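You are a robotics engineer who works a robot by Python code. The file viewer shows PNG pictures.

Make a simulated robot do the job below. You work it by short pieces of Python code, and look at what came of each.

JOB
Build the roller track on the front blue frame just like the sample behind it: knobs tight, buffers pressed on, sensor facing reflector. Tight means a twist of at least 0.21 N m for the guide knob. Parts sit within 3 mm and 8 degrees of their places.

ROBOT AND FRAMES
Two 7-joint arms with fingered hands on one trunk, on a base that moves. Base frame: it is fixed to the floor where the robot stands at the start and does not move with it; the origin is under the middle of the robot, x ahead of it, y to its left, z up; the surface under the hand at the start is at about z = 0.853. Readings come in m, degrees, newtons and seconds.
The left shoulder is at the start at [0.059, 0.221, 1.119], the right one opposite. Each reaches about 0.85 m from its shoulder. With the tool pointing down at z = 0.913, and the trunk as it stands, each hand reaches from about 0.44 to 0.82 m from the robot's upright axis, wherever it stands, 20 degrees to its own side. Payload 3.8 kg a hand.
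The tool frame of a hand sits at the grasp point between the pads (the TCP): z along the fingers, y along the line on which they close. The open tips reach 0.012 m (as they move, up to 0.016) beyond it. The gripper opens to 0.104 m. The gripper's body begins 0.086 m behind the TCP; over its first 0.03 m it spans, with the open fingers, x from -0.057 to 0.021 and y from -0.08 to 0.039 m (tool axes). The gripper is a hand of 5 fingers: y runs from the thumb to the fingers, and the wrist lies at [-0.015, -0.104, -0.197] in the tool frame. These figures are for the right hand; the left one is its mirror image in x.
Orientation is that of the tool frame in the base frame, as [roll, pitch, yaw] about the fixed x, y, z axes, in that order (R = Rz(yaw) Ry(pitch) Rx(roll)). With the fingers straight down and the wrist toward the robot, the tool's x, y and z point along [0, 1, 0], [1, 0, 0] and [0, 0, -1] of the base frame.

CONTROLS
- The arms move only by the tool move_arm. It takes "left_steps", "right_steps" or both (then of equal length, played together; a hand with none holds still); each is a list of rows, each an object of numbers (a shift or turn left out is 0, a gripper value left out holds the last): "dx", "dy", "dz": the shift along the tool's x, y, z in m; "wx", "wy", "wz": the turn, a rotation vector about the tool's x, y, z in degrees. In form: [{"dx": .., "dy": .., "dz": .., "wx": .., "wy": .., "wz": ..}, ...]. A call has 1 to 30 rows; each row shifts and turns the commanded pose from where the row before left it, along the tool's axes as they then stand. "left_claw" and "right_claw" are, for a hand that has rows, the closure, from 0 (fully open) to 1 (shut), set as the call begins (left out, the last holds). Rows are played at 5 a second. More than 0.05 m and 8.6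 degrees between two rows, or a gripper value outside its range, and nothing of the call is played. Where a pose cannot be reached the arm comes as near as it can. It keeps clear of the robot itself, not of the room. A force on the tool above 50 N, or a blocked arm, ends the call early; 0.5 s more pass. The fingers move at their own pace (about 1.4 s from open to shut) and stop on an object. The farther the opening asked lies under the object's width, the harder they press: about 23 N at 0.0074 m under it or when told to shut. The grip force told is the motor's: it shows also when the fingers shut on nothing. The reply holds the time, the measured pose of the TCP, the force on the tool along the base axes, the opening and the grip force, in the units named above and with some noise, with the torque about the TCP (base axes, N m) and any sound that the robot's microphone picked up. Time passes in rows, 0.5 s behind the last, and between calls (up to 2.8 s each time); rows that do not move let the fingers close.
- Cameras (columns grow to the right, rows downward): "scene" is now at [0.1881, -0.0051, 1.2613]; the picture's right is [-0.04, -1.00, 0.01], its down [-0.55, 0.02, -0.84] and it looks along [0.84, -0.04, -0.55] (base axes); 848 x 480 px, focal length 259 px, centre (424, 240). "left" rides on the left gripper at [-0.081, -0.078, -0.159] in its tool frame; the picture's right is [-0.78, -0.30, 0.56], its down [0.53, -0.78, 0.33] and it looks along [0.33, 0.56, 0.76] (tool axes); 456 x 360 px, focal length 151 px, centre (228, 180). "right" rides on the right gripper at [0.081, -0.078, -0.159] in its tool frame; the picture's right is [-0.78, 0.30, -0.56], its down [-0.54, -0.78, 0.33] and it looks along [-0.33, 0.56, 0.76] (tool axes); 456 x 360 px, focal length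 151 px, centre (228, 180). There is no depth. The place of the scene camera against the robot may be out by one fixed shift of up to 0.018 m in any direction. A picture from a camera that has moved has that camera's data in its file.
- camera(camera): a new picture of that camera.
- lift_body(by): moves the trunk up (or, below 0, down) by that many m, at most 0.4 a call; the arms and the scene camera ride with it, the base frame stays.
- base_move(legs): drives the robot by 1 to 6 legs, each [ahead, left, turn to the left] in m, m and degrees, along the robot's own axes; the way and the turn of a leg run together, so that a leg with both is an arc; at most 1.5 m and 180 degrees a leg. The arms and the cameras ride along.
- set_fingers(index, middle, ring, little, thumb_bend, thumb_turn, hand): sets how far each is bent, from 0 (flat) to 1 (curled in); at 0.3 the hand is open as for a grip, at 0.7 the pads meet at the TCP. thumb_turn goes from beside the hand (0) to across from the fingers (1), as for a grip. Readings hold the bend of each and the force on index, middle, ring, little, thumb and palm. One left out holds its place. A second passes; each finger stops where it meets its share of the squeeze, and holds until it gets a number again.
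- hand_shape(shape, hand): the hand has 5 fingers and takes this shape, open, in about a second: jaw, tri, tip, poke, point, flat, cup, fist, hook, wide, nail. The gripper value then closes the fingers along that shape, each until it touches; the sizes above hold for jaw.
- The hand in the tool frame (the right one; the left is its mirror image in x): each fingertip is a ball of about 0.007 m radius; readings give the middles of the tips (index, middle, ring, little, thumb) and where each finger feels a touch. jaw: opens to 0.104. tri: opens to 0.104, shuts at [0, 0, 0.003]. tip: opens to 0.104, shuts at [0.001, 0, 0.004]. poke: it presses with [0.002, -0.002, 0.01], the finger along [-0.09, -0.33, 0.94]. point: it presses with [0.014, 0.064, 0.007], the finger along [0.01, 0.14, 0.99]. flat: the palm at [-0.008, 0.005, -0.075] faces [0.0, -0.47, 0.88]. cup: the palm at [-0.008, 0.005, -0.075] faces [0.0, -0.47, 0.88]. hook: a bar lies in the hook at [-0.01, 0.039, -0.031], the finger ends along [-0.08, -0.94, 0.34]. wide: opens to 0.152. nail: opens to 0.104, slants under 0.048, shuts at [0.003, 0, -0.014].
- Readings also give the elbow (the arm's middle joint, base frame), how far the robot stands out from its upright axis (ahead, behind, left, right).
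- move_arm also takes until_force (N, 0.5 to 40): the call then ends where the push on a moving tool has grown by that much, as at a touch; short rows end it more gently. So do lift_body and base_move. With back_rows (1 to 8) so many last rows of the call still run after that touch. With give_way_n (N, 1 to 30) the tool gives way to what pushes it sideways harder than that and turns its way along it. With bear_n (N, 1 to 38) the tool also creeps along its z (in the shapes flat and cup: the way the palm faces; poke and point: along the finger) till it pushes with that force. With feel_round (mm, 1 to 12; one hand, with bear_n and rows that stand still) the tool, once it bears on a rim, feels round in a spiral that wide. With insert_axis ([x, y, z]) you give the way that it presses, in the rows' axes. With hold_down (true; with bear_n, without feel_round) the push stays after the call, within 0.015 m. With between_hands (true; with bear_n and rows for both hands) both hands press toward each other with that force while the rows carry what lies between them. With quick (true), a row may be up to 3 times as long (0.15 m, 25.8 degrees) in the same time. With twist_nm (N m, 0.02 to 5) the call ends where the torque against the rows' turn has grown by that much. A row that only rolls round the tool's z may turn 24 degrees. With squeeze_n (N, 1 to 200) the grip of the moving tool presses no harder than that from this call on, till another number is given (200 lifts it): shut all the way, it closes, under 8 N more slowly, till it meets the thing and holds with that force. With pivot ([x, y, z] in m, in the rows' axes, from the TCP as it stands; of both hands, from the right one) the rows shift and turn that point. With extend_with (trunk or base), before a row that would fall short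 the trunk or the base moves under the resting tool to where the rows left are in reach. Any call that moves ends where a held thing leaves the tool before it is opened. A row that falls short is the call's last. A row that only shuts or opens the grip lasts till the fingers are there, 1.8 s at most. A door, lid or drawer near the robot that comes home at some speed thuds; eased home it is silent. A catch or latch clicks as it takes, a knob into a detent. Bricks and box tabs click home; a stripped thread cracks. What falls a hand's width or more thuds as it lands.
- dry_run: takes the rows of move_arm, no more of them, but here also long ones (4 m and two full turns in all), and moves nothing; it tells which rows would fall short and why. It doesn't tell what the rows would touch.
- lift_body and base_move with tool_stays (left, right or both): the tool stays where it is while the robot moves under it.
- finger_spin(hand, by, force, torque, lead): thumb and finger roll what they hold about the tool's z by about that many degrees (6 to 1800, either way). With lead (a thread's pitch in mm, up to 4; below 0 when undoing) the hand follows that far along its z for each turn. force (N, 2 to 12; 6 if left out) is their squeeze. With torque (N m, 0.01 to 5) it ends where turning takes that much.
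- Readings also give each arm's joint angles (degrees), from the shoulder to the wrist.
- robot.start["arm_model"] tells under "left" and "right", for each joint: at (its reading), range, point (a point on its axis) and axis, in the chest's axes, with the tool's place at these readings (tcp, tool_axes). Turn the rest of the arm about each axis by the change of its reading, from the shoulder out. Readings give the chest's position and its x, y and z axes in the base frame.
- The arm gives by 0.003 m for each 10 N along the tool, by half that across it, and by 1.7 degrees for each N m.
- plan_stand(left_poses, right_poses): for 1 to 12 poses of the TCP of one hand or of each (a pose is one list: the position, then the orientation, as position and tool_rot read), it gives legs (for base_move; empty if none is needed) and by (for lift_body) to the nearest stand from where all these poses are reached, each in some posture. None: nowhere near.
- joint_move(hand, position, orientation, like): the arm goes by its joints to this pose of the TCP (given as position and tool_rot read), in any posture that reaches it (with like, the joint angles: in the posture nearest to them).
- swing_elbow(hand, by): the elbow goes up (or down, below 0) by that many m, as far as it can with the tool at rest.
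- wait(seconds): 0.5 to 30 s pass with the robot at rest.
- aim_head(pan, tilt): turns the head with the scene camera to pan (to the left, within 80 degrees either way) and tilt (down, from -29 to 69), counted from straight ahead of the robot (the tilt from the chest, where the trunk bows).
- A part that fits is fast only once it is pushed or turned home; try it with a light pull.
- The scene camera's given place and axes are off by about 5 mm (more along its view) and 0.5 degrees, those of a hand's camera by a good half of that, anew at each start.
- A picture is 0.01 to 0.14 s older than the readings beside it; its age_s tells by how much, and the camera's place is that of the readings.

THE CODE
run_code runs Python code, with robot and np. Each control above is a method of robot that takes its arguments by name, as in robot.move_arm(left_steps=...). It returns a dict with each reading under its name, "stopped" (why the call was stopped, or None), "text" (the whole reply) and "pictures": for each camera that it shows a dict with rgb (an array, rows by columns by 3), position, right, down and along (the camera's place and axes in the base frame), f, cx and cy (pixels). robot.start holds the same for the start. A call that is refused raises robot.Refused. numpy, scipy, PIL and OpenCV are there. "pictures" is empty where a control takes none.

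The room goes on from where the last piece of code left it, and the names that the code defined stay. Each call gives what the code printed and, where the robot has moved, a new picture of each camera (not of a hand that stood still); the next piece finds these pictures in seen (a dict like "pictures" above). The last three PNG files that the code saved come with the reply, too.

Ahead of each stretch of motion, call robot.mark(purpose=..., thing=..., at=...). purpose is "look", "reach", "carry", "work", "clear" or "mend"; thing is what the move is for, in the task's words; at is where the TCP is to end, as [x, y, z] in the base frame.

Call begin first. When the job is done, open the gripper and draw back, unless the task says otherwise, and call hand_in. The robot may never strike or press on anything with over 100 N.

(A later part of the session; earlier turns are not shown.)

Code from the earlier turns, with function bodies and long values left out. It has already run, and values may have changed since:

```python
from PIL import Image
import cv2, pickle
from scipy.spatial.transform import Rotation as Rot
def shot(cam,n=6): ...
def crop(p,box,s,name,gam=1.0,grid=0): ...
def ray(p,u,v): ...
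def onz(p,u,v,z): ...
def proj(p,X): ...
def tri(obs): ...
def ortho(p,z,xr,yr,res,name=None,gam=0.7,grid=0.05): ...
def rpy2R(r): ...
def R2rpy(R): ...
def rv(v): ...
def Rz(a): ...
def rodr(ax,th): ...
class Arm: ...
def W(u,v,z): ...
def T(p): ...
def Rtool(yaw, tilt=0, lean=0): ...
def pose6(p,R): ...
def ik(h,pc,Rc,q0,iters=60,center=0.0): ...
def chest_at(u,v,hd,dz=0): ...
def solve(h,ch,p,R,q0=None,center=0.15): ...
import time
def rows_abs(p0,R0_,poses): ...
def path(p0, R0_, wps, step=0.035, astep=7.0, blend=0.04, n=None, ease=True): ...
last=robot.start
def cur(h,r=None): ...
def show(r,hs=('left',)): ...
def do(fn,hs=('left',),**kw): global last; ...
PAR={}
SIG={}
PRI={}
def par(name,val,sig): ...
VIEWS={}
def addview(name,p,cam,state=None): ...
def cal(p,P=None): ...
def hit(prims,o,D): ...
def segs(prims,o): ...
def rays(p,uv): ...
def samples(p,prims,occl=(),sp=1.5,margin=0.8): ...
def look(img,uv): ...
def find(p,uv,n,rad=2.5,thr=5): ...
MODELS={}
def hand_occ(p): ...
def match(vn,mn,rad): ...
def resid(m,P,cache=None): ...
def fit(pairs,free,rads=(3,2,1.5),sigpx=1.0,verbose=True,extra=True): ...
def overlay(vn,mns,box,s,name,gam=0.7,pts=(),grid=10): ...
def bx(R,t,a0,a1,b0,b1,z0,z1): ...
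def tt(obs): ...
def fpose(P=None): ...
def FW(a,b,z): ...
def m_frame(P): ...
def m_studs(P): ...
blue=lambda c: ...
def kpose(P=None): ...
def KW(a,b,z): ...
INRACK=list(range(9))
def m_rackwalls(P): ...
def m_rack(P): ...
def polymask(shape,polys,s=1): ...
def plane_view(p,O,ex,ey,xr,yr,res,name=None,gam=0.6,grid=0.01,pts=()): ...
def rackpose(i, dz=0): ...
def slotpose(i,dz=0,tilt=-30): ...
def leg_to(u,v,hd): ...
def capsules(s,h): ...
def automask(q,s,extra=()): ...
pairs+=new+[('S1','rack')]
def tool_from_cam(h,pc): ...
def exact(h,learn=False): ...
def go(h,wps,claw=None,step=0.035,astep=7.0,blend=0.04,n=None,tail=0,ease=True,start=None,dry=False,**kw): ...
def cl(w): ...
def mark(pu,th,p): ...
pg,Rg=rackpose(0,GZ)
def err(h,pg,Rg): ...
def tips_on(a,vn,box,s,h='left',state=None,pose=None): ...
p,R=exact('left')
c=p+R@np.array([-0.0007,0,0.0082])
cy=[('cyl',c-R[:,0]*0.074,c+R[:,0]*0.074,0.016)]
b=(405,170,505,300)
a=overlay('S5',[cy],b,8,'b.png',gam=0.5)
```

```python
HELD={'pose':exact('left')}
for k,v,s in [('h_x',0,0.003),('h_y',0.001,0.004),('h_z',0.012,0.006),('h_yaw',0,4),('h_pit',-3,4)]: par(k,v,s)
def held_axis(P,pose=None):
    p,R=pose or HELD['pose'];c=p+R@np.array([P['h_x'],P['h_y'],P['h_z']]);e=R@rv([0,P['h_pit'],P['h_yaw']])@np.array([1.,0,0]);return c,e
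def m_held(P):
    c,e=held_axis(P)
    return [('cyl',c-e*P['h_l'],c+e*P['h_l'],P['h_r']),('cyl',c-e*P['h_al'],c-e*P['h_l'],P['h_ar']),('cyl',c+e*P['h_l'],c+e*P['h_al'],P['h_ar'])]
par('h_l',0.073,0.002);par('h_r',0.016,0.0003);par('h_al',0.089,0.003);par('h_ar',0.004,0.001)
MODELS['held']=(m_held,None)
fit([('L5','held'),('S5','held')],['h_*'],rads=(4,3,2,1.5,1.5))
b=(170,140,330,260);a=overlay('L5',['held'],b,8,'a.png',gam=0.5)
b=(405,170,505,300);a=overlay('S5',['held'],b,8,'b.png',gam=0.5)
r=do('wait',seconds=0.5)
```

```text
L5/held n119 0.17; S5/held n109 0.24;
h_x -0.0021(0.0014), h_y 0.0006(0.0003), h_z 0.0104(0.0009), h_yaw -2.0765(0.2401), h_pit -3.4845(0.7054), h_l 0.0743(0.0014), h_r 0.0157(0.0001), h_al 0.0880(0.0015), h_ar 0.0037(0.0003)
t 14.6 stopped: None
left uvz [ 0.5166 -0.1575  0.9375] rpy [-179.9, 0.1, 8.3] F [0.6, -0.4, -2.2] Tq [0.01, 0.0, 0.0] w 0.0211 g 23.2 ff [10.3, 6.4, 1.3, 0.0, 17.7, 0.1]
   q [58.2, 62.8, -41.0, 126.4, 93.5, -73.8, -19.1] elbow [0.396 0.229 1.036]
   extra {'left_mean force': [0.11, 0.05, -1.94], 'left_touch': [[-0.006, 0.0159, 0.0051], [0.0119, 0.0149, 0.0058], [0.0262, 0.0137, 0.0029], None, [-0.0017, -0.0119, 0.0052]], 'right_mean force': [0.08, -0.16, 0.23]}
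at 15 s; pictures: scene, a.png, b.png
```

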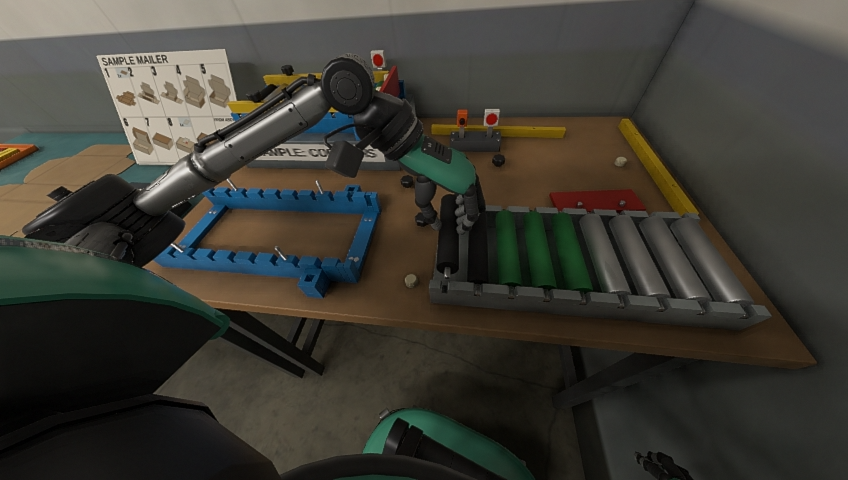

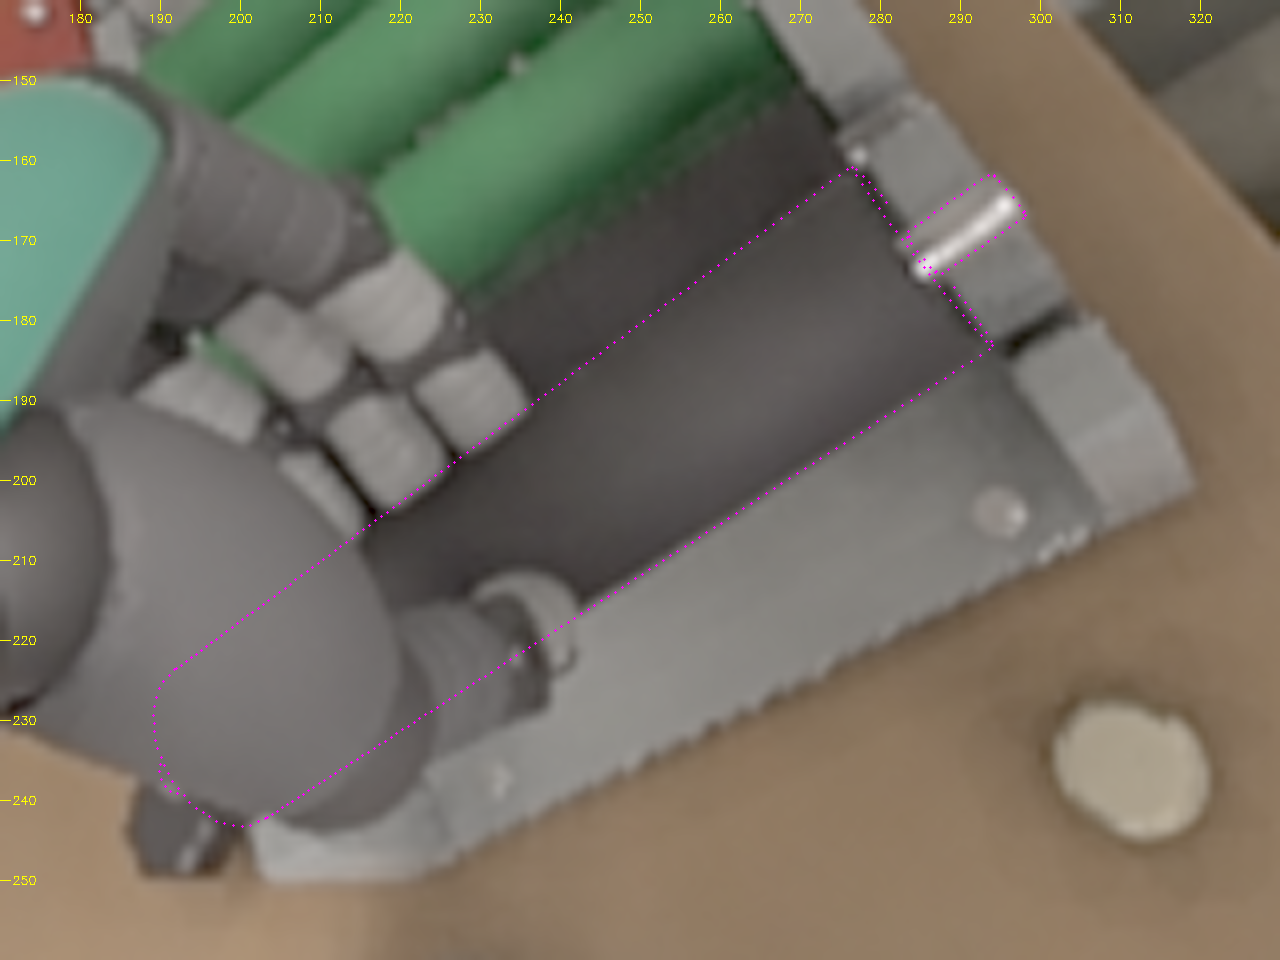

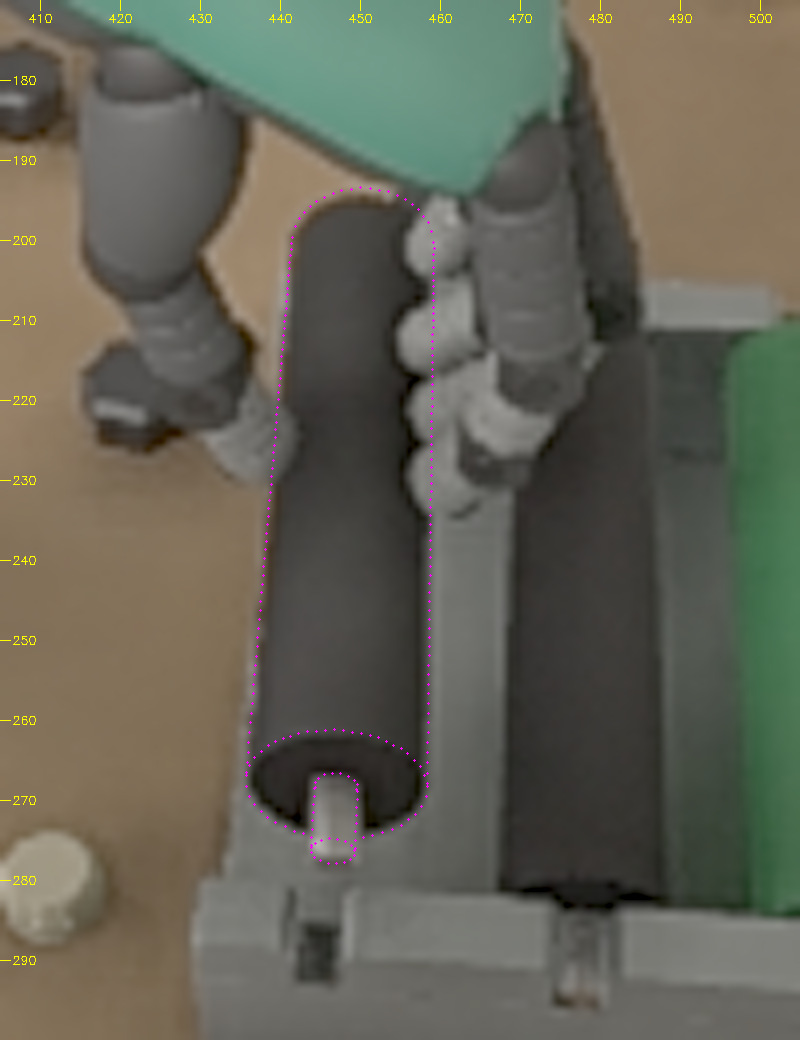

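```python
VIEWS['S5']['mask'][192:200,438:455]=0
fit([('L5','held'),('S5','held')],['h_*'],rads=(3,2,1.5,1.5))
def place_pose(i,dz,tilt):
    # tool pose that puts the held roller level over slot i
    Rr=Rtool(-90+PAR['f_yaw'],tilt);R=Rr@rv([0,PAR['h_pit'],PAR['h_yaw']]).T
    c=FW(0,(4-i)*PAR['f_p'],0.0393+dz)
    return c-R@np.array([PAR['h_x'],PAR['h_y'],PAR['h_z']]),R
p,R=exact('left');pp,Rp=place_pose(0,0.04,-20)
wps=[(p+[0,0,0.045],R),(pp+[0,0,0.04],Rp),(pp,Rp)]
go('left',wps,dry=True)
mark('carry','black roller',place_pose(0,0,-20)[0])
go('left',wps,blend=0.05)
err('left',pp,Rp)
addview('L6',shot('left'),'left');automask(VIEWS['L6'],last)
addview('S6',shot('scene'),'scene');automask(VIEWS['S6'],last)
HELD['pose']=exact('left')
overlay('L6',['held','frame'],(150,20,400,300),4,'a.png',gam=0.6);overlay('S6',['held','frame'],(120,130,300,290),6,'b.png',gam=0.6);
```

```text
L5/held n116 0.17; S5/held n117 0.22;
h_x -0.0025(0.0009), h_y 0.0007(0.0003), h_z 0.0107(0.0008), h_yaw -2.0673(0.2348), h_pit -3.8991(0.5991), h_l 0.0738(0.0010), h_r 0.0157(0.0001), h_al 0.0876(0.0010), h_ar 0.0036(0.0003)
20 every row is in reach
left fingertips at the last pose, as now bent (base frame): [[0.477, 0.416, 0.932], [0.495, 0.417, 0.933], [0.51, 0.42, 0.939], [0.525, 0.418, 0.951], [0.479, 0.449, 0.946]]
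t 19.1 stopped: None
left uvz [0.5353 0.3642 0.9439] rpy [-159.8, -3.0, 5.0] F [0.1, -1.0, -1.0] Tq [-0.01, -0.02, 0.0] w 0.0214 g 22.9 ff [9.4, 7.1, 0.8, 0.0, 17.0, 0.0]
   q [58.3, 113.4, -58.9, 83.9, 123.1, -85.1, -104.9] elbow [0.222 0.306 1.194]
   extra {'left_touch': [[-0.0057, 0.0149, 0.0046], [0.0098, 0.0154, 0.007], [0.0274, 0.0127, 0.0046], None, [-0.0002, -0.0114, 0.0052]], "left joints allow a turn about the tool's z of": [90.0, -80.0]}
   err uvz mm [-1.4 -1.2  0.7] rot [0.13 0.08 0.15]
at 19 s; pictures: scene, left, a.png, b.png
```

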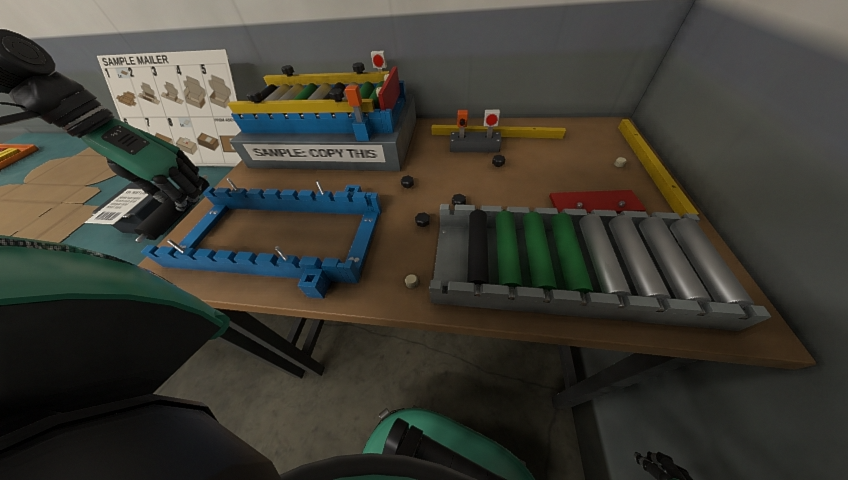

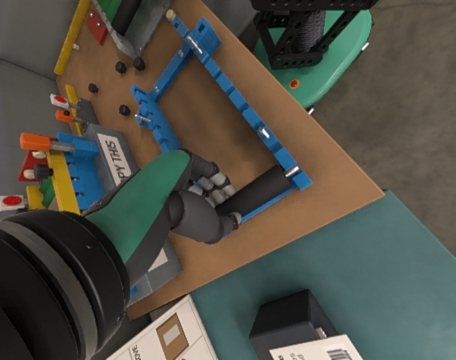

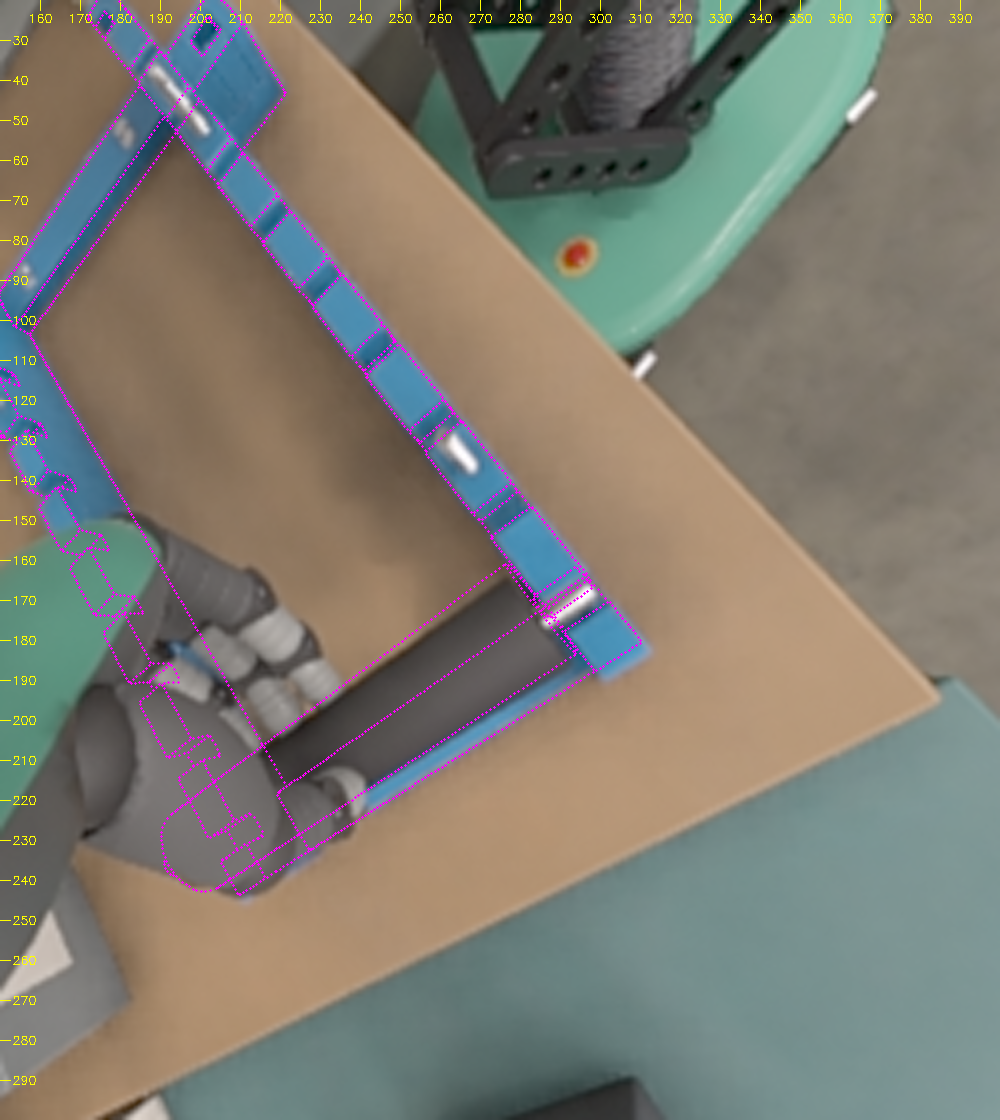

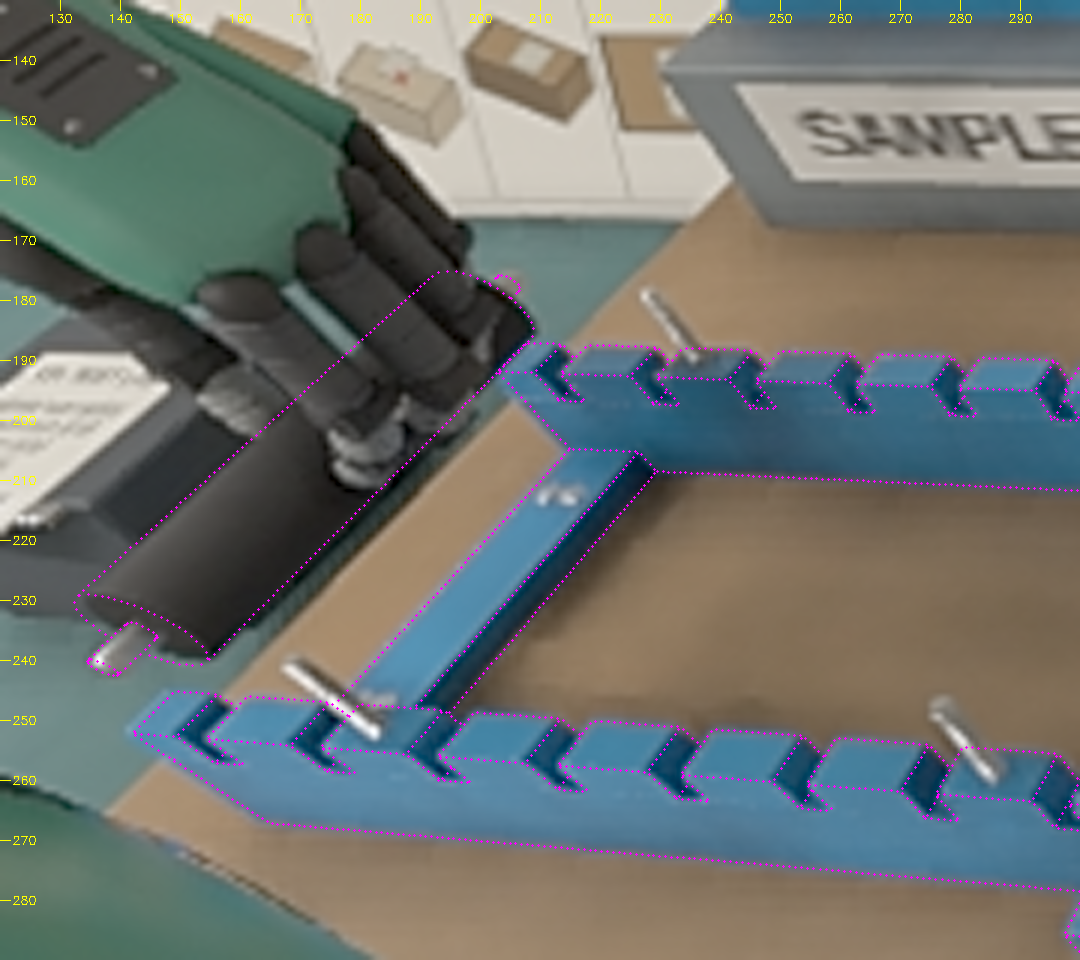

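```python
def mk_rack(lst):
    def f(P):
        R,t=kpose(P);o=m_rackwalls(P)
        for i in lst:
            b=(4-i)*P['k_p'];o.append(('cyl',R@np.array([-P['k_l'],b,P['k_z']])+t,R@np.array([P['k_l'],b,P['k_z']])+t,P['k_r']))
        return o
    return f
MODELS['rack']=(mk_rack(list(range(9))),None);MODELS['rack8']=(mk_rack(list(range(1,9))),None)
VIEWS['L6']['occ']=[];VIEWS['S6']['occ']=[]
def held_caps():
    c,e=held_axis(PAR);return [(c-e*0.065,c+e*0.065,0.019),(c-e*0.09,c+e*0.09,0.006)]
m0=VIEWS['L6']['mask'].copy()
addview('L6f',VIEWS['L6'],'left');automask(VIEWS['L6f'],last,held_caps())
pairs+=[('L3','rack'),('L3','frame'),('L6f','frame'),('S6','frame'),('S6','rack8'),('L6f','rack8')]
fit(pairs,['f_*','k_*','scene*','left*','right*','zt'],rads=(3,2,1.5))
overlay('L6',['held','frame'],(230,100,330,230),9,'a.png',gam=0.6);
```

```text
S0/frame n1599 0.18; L0/frame n643 0.24; R0/frame n467 0.22; S1/frame n1308 0.18; L1/frame n836 0.19; S0/rack n1631 0.19; L0/rack n868 0.28; R0/rack n1169 0.22; L1/rack n676 0.24; S2/frame n958 0.21; S2/rack n2352 0.21; L2/frame n206 0.31; L2/rack n1037 0.25; S1/rack n1627 0.20; L3/rack n950 0.35; L3/frame n58 0.82; L6f/frame n825 0.23; S6/frame n1394 0.21; S6/rack8 n2289 0.20; L6f/rack8 n208 0.32;
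scene_tx 0.0008(0.0021), scene_rx 0.3373(0.0267), scene_ty 0.0013(0.0026), scene_ry -0.1951(0.0220), scene_tz -0.0049(0.0017), scene_rz -0.0237(0.0134), left_tx -0.0002(0.0004), left_rx -0.1067(0.0235), left_ty 0.0038(0.0003), left_ry 0.0743(0.0284), left_tz 0.0042(0.0006), left_rz 0.0368(0.0174), right_tx -0.0013(0.0008), right_rx 0.0518(0.1008), right_ty -0.0014(0.0009), right_ry -0.1767(0.0930), right_tz -0.0038(0.0007), right_rz -0.0970(0.0516), scene_sx -0.0070(0.0002), scene_sy -0.0013(0.0021), scene_sz 0.0059(0.0031), zt 0.8535(0.0008), f_u 0.5363(0.0002), f_v 0.2095(0.0002), f_yaw 0.5333(0.0215), f_p 0.0398(0.0000), f_sw 0.0107(0.0001), f_hb 0.0354(0.0002), f_ht 0.0488(0.0001), f_ai 0.0745(0.0001), f_ao 0.0906(0.0001), f_bl 0.1796(0.0002), f_br -0.2127(0.0001), f_g -0.1974(0.0002), f_gw 0.0113(0.0004), f_ga 0.0826(0.0003), f_gz 0.0248(0.0008), f_sb -0.1495(0.0001), f_sa 0.1096(0.0002), f_so 0.0148(0.0001), f_sh 0.0063(0.0002), f_sz 0.0387(0.0002), f_cz 0.0108(0.0002), f_cl 0.1497(0.0002), f_cr -0.1822(0.0002), f_st 0.1000(0.0020), f_sta 0.0825(0.0020), f_stz 0.0770(0.0040), k_u 0.5166(0.0002), k_v -0.3487(0.0003), k_yaw 0.5511(0.0220), k_p 0.0477(0.0000), k_sw 0.0117(0.0001), k_hb 0.0358(0.0003), k_ht 0.0484(0.0001), k_ai 0.0753(0.0001), k_ao 0.0898(0.0001), k_bl 0.2138(0.0002), k_r 0.0159(0.0000), k_l 0.0737(0.0001), k_z 0.0386(0.0002), k_ar 0.0030(0.0010), k_al 0.0870(0.0030)
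at 19 s; pictures: a.png
```

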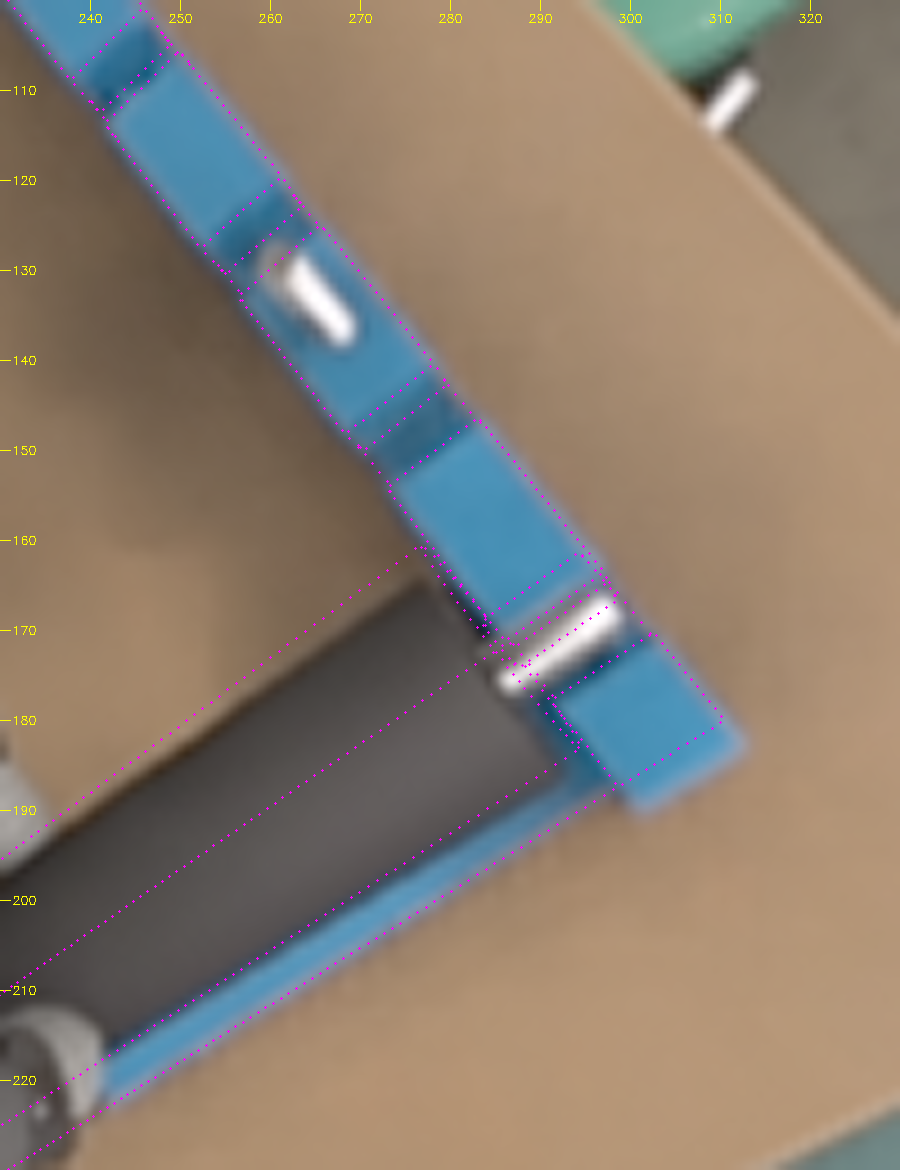

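```python
def proj(p,X):
    X=np.atleast_2d(np.array(X,float))-np.array(p['position'])
    z=X@np.array(p['along']);x=(X@np.array(p['right']))/z;y=(X@np.array(p['down']))/z
    k=1+p.get('k1',0)*np.minimum(x*x+y*y,5)
    return np.stack([p['cx']+p['f']*x*k,p['cy']+p['f']*y*k],-1)
def rays(p,uv):
    x=(uv[:,0]-p['cx'])/p['f'];y=(uv[:,1]-p['cy'])/p['f'];k=1+p.get('k1',0)*(x*x+y*y)
    D=np.array(p['along'])+np.outer(x/k,p['right'])+np.outer(y/k,p['down'])
    return D/np.linalg.norm(D,axis=1)[:,None]
def ray(p,u,v): return rays(p,np.array([[u,v]],float))[0]
_cal0=cal
for c in ('scene','left','right'): par(c+'_f',0.0,0.01);par(c+'_k1',0.0,0.005);par(c+'_cx',0.0,0.5);par(c+'_cy',0.0,0.5)
def cal(p,P=None):
    P=P or PAR;q=_cal0(p,P);c=p['cam'];q['f']=p['f']*(1+P[c+'_f']);q['k1']=P[c+'_k1'];q['cx']=p['cx']+P[c+'_cx'];q['cy']=p['cy']+P[c+'_cy'];return q
par('f_cl2',0.18,0.004);PAR['f_bl']=0.184;PRI['f_bl']=0.184
_mf=m_frame
def m_frame(P):
    o=_mf(P);R,t=fpose(P);o[-2]=bx(R,t,-P['f_ai'],P['f_ai'],P['f_cl'],P['f_cl2'],0,P['f_cz']);return o
MODELS['frame']=(m_frame,blue)
t0=time.time()
fit(pairs,['f_*','k_*','scene*','left*','right*','zt'],rads=(3,2,1.5,1.5));print(time.time()-t0)
fit([('L6','held'),('S6','held')],['h_x','h_y','h_z','h_yaw','h_pit'],rads=(4,3,2,1.5))
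overlay('L6',['held','frame'],(230,100,330,230),9,'a.png',gam=0.6);overlay('S6',['held','frame'],(120,160,250,280),9,'b.png',gam=0.6);
```

```text
S0/frame n1618 0.17; L0/frame n635 0.22; R0/frame n473 0.21; S1/frame n1334 0.18; L1/frame n836 0.19; S0/rack n1633 0.19; L0/rack n870 0.26; R0/rack n1171 0.22; L1/rack n673 0.23; S2/frame n962 0.21; S2/rack n2365 0.20; L2/frame n206 0.38; L2/rack n1045 0.25; S1/rack n1624 0.20; L3/rack n950 0.34; L3/frame n61 0.41; L6f/frame n839 0.22; S6/frame n1400 0.20; S6/rack8 n2303 0.20; L6f/rack8 n209 0.31;
scene_tx -0.0002(0.0021), scene_rx 0.2762(0.0616), scene_ty 0.0015(0.0026), scene_ry -0.2184(0.0247), scene_tz -0.0040(0.0017), scene_rz -0.0219(0.0140), left_tx -0.0006(0.0005), left_rx -0.1309(0.0363), left_ty 0.0044(0.0003), left_ry 0.0643(0.0382), left_tz 0.0036(0.0008), left_rz 0.0205(0.0182), right_tx -0.0019(0.0012), right_rx 0.0139(0.1314), right_ty -0.0016(0.0010), right_ry -0.0927(0.1583), right_tz -0.0019(0.0015), right_rz -0.0814(0.0550), scene_sx -0.0066(0.0003), scene_sy -0.0015(0.0022), scene_sz 0.0064(0.0031), zt 0.8537(0.0009), f_u 0.5364(0.0002), f_v 0.2098(0.0002), f_yaw 0.5328(0.0224), f_p 0.0399(0.0000), f_sw 0.0106(0.0001), f_hb 0.0355(0.0002), f_ht 0.0488(0.0001), f_ai 0.0745(0.0001), f_ao 0.0907(0.0001), f_bl 0.1838(0.0003), f_br -0.2128(0.0001), f_g -0.1977(0.0002), f_gw 0.0111(0.0004), f_ga 0.0827(0.0003), f_gz 0.0246(0.0008), f_sb -0.1496(0.0002), f_sa 0.1096(0.0002), f_so 0.0148(0.0001), f_sh 0.0063(0.0002), f_sz 0.0388(0.0002), f_cz 0.0110(0.0002), f_cl 0.1499(0.0003), f_cr -0.1824(0.0002), f_st 0.1000(0.0020), f_sta 0.0825(0.0020), f_stz 0.0770(0.0040), k_u 0.5166(0.0002), k_v -0.3486(0.0003), k_yaw 0.5361(0.0242), k_p 0.0477(0.0000), k_sw 0.0118(0.0001), k_hb 0.0358(0.0003), k_ht 0.0485(0.0001), k_ai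 0.0753(0.0001), k_ao 0.0898(0.0001), k_bl 0.2138(0.0002), k_r 0.0159(0.0000), k_l 0.0736(0.0001), k_z 0.0387(0.0002), k_ar 0.0030(0.0010), k_al 0.0870(0.0030), scene_f -0.0021(0.0014), scene_k1 -0.0005(0.0004), scene_cx -0.4449(0.1851), scene_cy 0.1853(0.2995), left_f 0.0010(0.0013), left_k1 0.0005(0.0005), left_cx -0.0888(0.1389), left_cy 0.3719(0.1470), right_f -0.0051(0.0037), right_k1 -0.0020(0.0016), right_cx -0.0039(0.3965), right_cy 0.0889(0.3687), f_cl2 0.1794(0.0003)
27.06006693840027
L6/held n104 0.23; S6/held n119 0.47;
h_x -0.0032(0.0003), h_y 0.0004(0.0003), h_z 0.0116(0.0004), h_yaw -0.8383(0.2765), h_pit -2.2519(0.4016)
at 19 s; pictures: a.png, b.png
```

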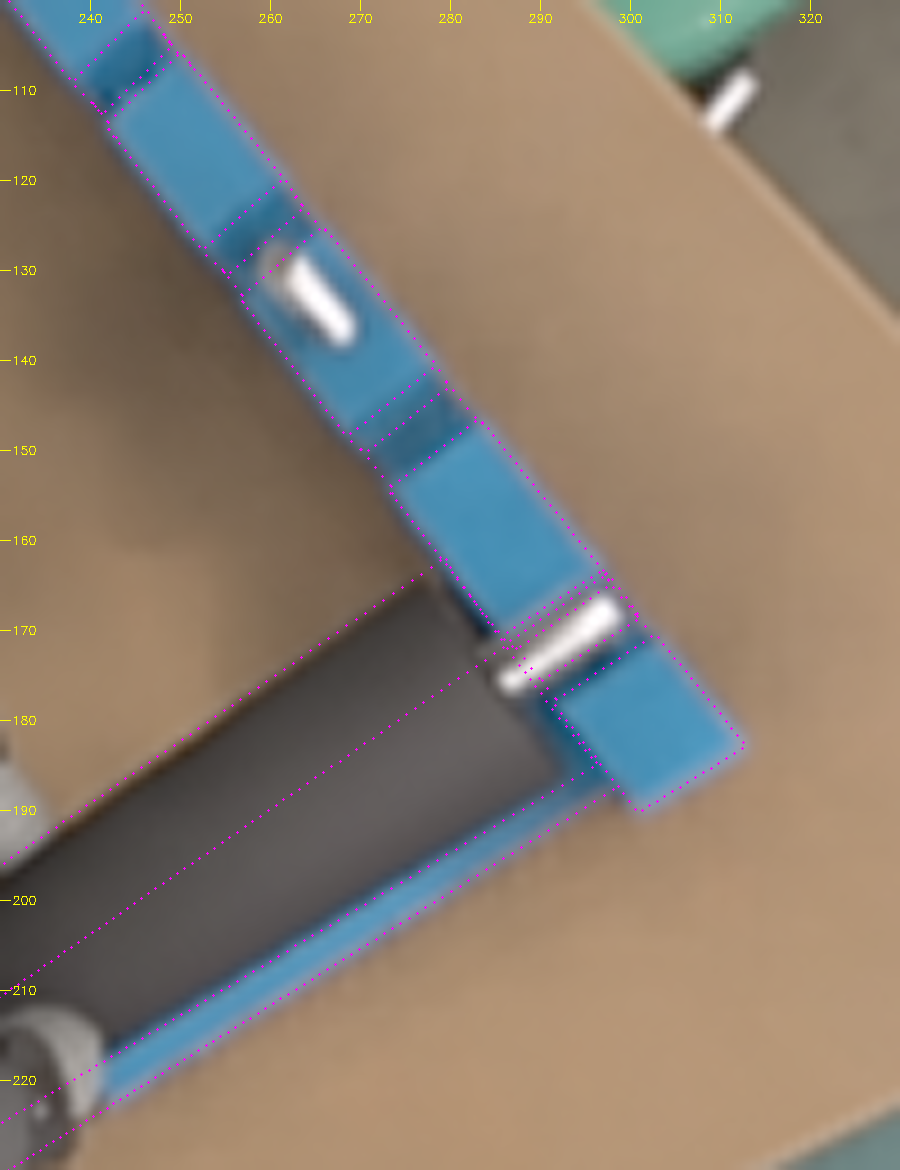

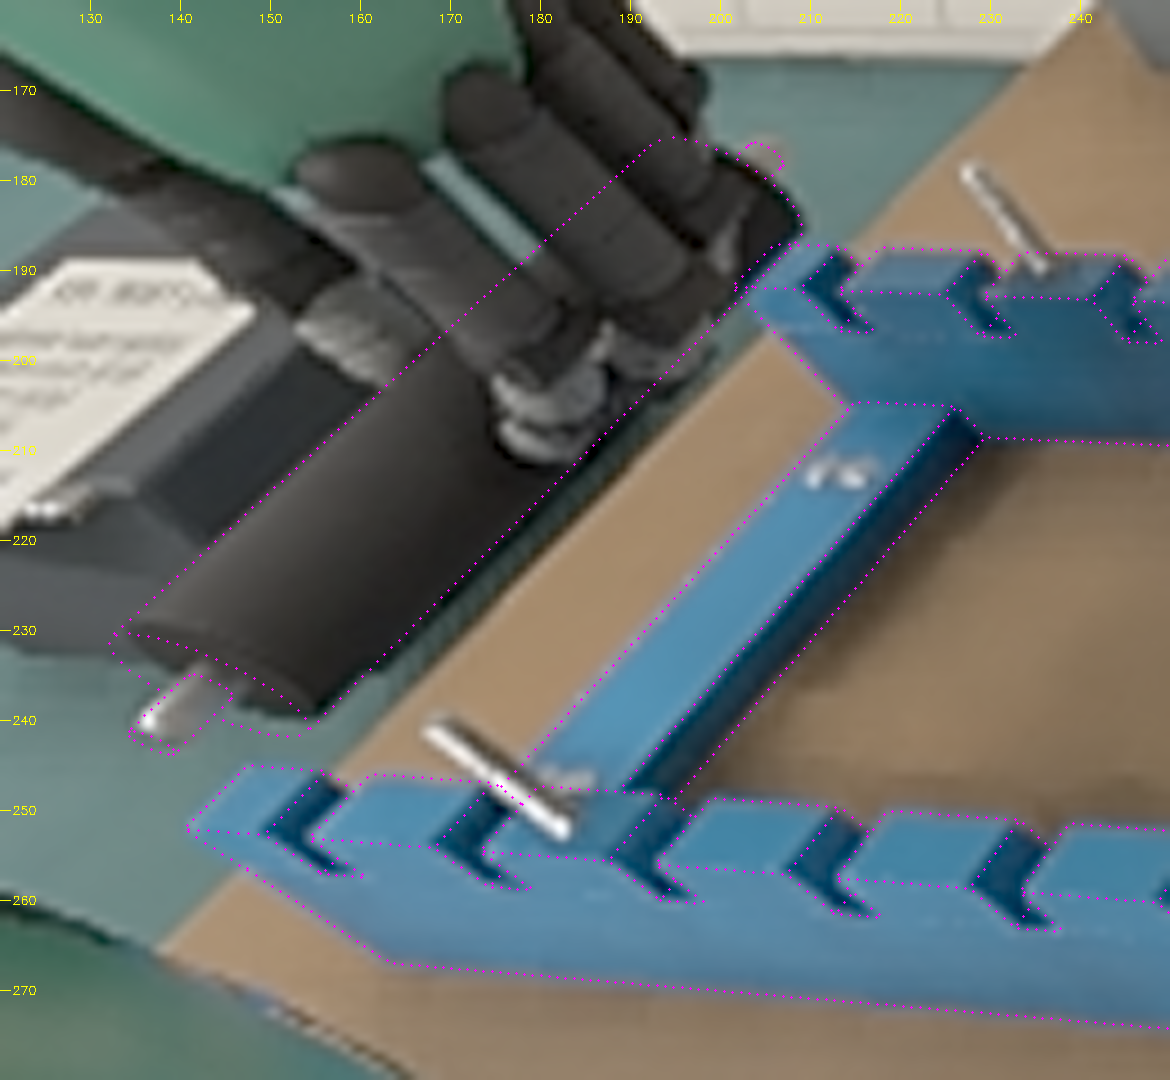

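```python
for c in ('scene','left','right'):
    for k in ('_f','_k1','_cx','_cy'): SIG[c+k]*=0.2
par('h_l',0.071,0.003);PAR['h_x']=-0.002
fit([('L6','held'),('S6','held')],['h_*'],rads=(2.5,2,1.5,1.5))
overlay('L6',['held'],(230,140,320,230),9,'a.png',gam=0.6);overlay('S6',['held'],(120,160,220,250),10,'b.png',gam=0.5);
c,e=held_axis(PAR);Rf,tf=fpose();print(Rf.T@(c-tf),Rf.T@e)
```

```text
L6/held n112 0.22; S6/held n130 0.28;
h_x -0.0010(0.0005), h_y 0.0003(0.0003), h_z 0.0119(0.0004), h_yaw -1.0260(0.2909), h_pit -2.1955(0.3979), h_l 0.0729(0.0005), h_r 0.0157(0.0001), h_al 0.0882(0.0005), h_ar 0.0035(0.0003)
[0.0001 0.1582 0.0791] [ 0.9995 -0.0243  0.0203]
at 19 s; pictures: a.png, b.png
```

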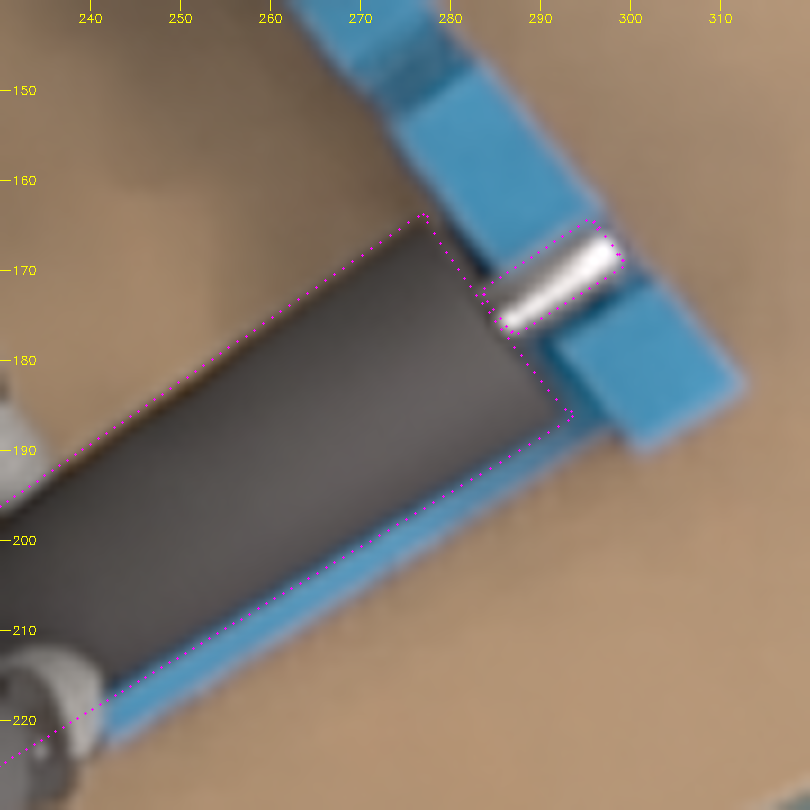

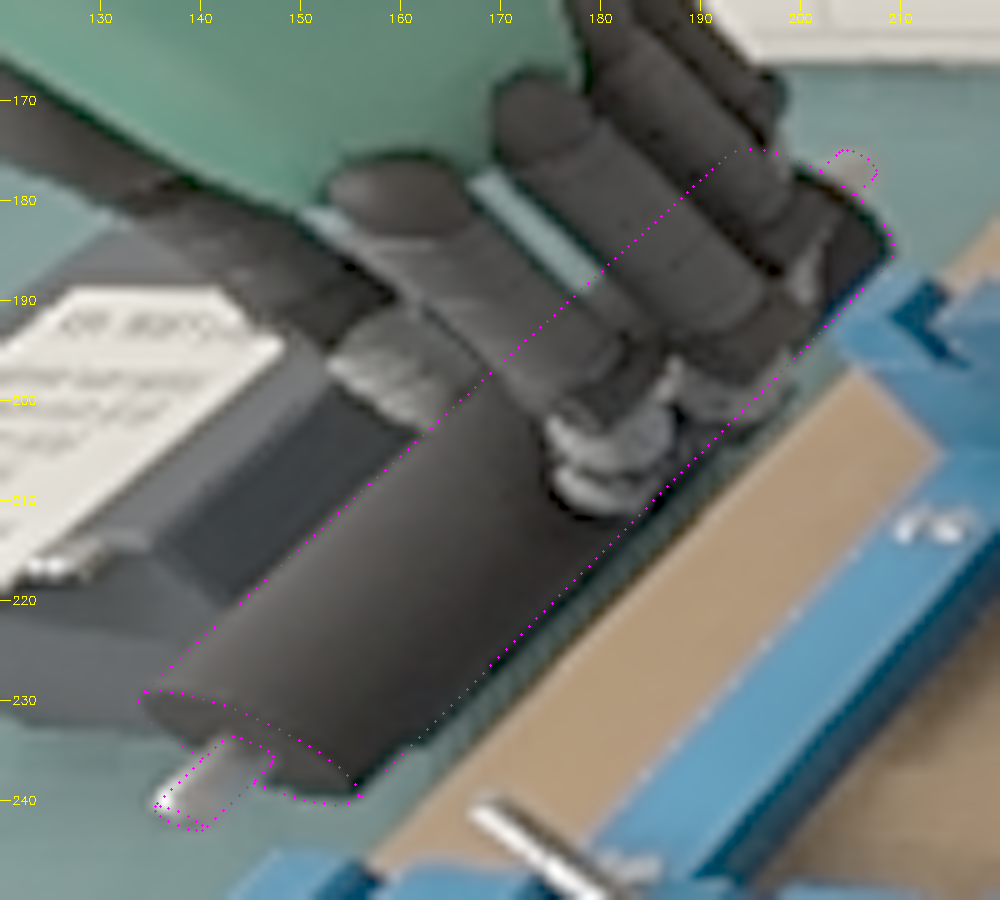

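```python
for k in ('h_l','h_r','h_al','h_ar'): PRI[k]=PAR[k]
def roller_in_frame():
    c,e=held_axis(PAR,exact('left'));Rf,tf=fpose();c=Rf.T@(c-tf);e=Rf.T@e
    print('   roller a,b,z mm',(c*1000).round(1),'ends b',((c[1]+np.array([-1,1])*e[1]*0.082)*1000).round(1),'ends z',((c[2]+np.array([-1,1])*e[2]*0.082)*1000).round(1));return c,e
p1,R1=place_pose(0,0.03,-20);p2,R2=place_pose(0,-0.002,-20)
go('left',[(p1,R1),(p2,R2)],step=0.005,blend=0.003,astep=1.0,ease=False,until_force=4)
roller_in_frame();err('left',p2,R2);
```

```text
t 21.6 stopped: stopped in row 9 (left hand): the force on the tool changed by as much as was asked; the commanded pose now lies on the row's line, as far along as the tool got
left uvz [0.5355 0.3655 0.9062] rpy [-159.9, -2.0, 6.2] F [1.1, -2.3, 1.2] Tq [0.01, -0.05, 0.02] w 0.0209 g 4.8 ff [1.6, 2.3, 0.0, 0.0, 2.5, 0.0]
   q [57.6, 111.6, -63.3, 83.3, 123.3, -80.8, -105.4] elbow [0.232 0.309 1.185]
   extra {'left_touch': [[-0.0058, 0.0126, 0.0069], [0.0084, 0.0149, 0.009], None, None, [-0.0006, -0.009, 0.0054]], "left joints allow a turn about the tool's z of": [60.0, -90.0], 'stopped in row 9 (left hand)': "the force on the tool changed by as much as was asked; the commanded pose now lies on the row's line, as far along as the tool got"}
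   roller a,b,z mm [  1.  159.   42.8] ends b [159.3 158.8] ends z [42.4 43.2]
   err uvz mm [ 1.  -0.4  5.5] rot [-0.01 -0.31 -0.2 ]
at 22 s; pictures: scene, left
```

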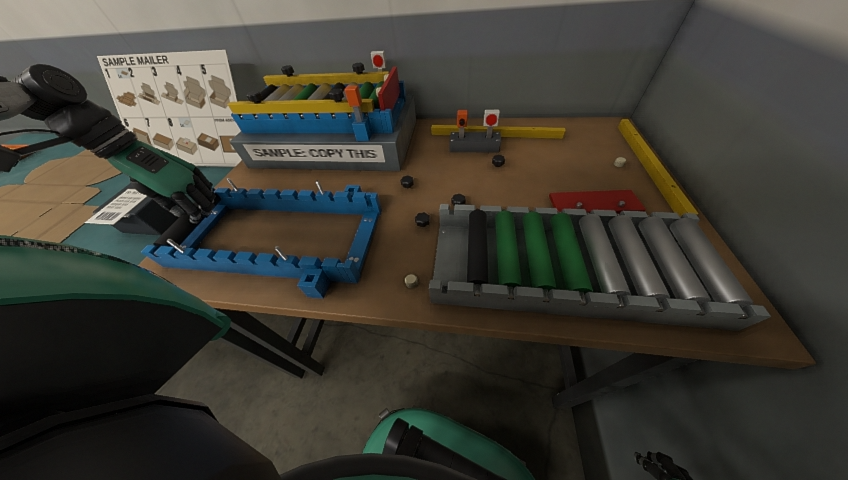

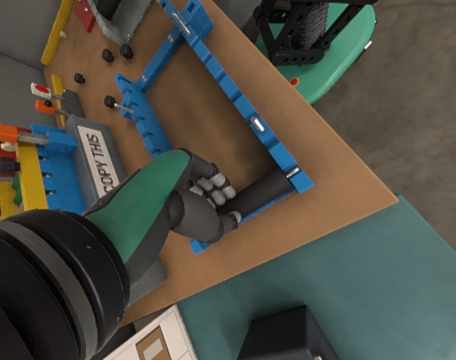

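```python
NV=[6]
def views(h='left',scene=True):
    NV[0]+=1;n=NV[0];out=[]
    nm=h[0].upper()+str(n);addview(nm,shot(h),h);automask(VIEWS[nm],last);out.append(nm)
    if scene: nm='S%d'%n;addview(nm,shot('scene'),'scene');automask(VIEWS[nm],last);out.append(nm)
    return out
def box_at(vn,X,w,h):
    u,v=proj(cal(VIEWS[vn]),X)[0];H,Wd=VIEWS[vn]['rgb'].shape[:2]
    x0=int(np.clip(u-w/2,0,Wd-w));y0=int(np.clip(v-h/2,0,H-h));return (x0,y0,x0+w,y0+h)
def seated(i):
    c=FW(0,(4-i)*PAR['f_p'],0.039);e=fpose()[0][:,0]
    return [('cyl',c-e*PAR['h_l'],c+e*PAR['h_l'],PAR['h_r']),('cyl',c-e*PAR['h_al'],c+e*PAR['h_al'],PAR['h_ar'])]
vl,vs=views();HELD['pose']=exact('left')
fit([(vl,'held'),(vs,'held')],['h_x','h_y','h_z','h_yaw','h_pit'],rads=(3,2,1.5));roller_in_frame()
overlay(vl,[seated(0)],(180,140,330,260),8,'a.png',gam=0.6);overlay(vs,[seated(0)],(130,170,240,275),10,'b.png',gam=0.5);
```

```text
L7/held n118 0.23; S7/held n106 0.24;
h_x -0.0014(0.0002), h_y -0.0002(0.0003), h_z 0.0155(0.0004), h_yaw -1.5551(0.2824), h_pit -3.1268(0.4343)
   roller a,b,z mm [  0.8 160.8  39.5] ends b [159.9 161.7] ends z [40.  38.9]
at 22 s; pictures: a.png, b.png
```

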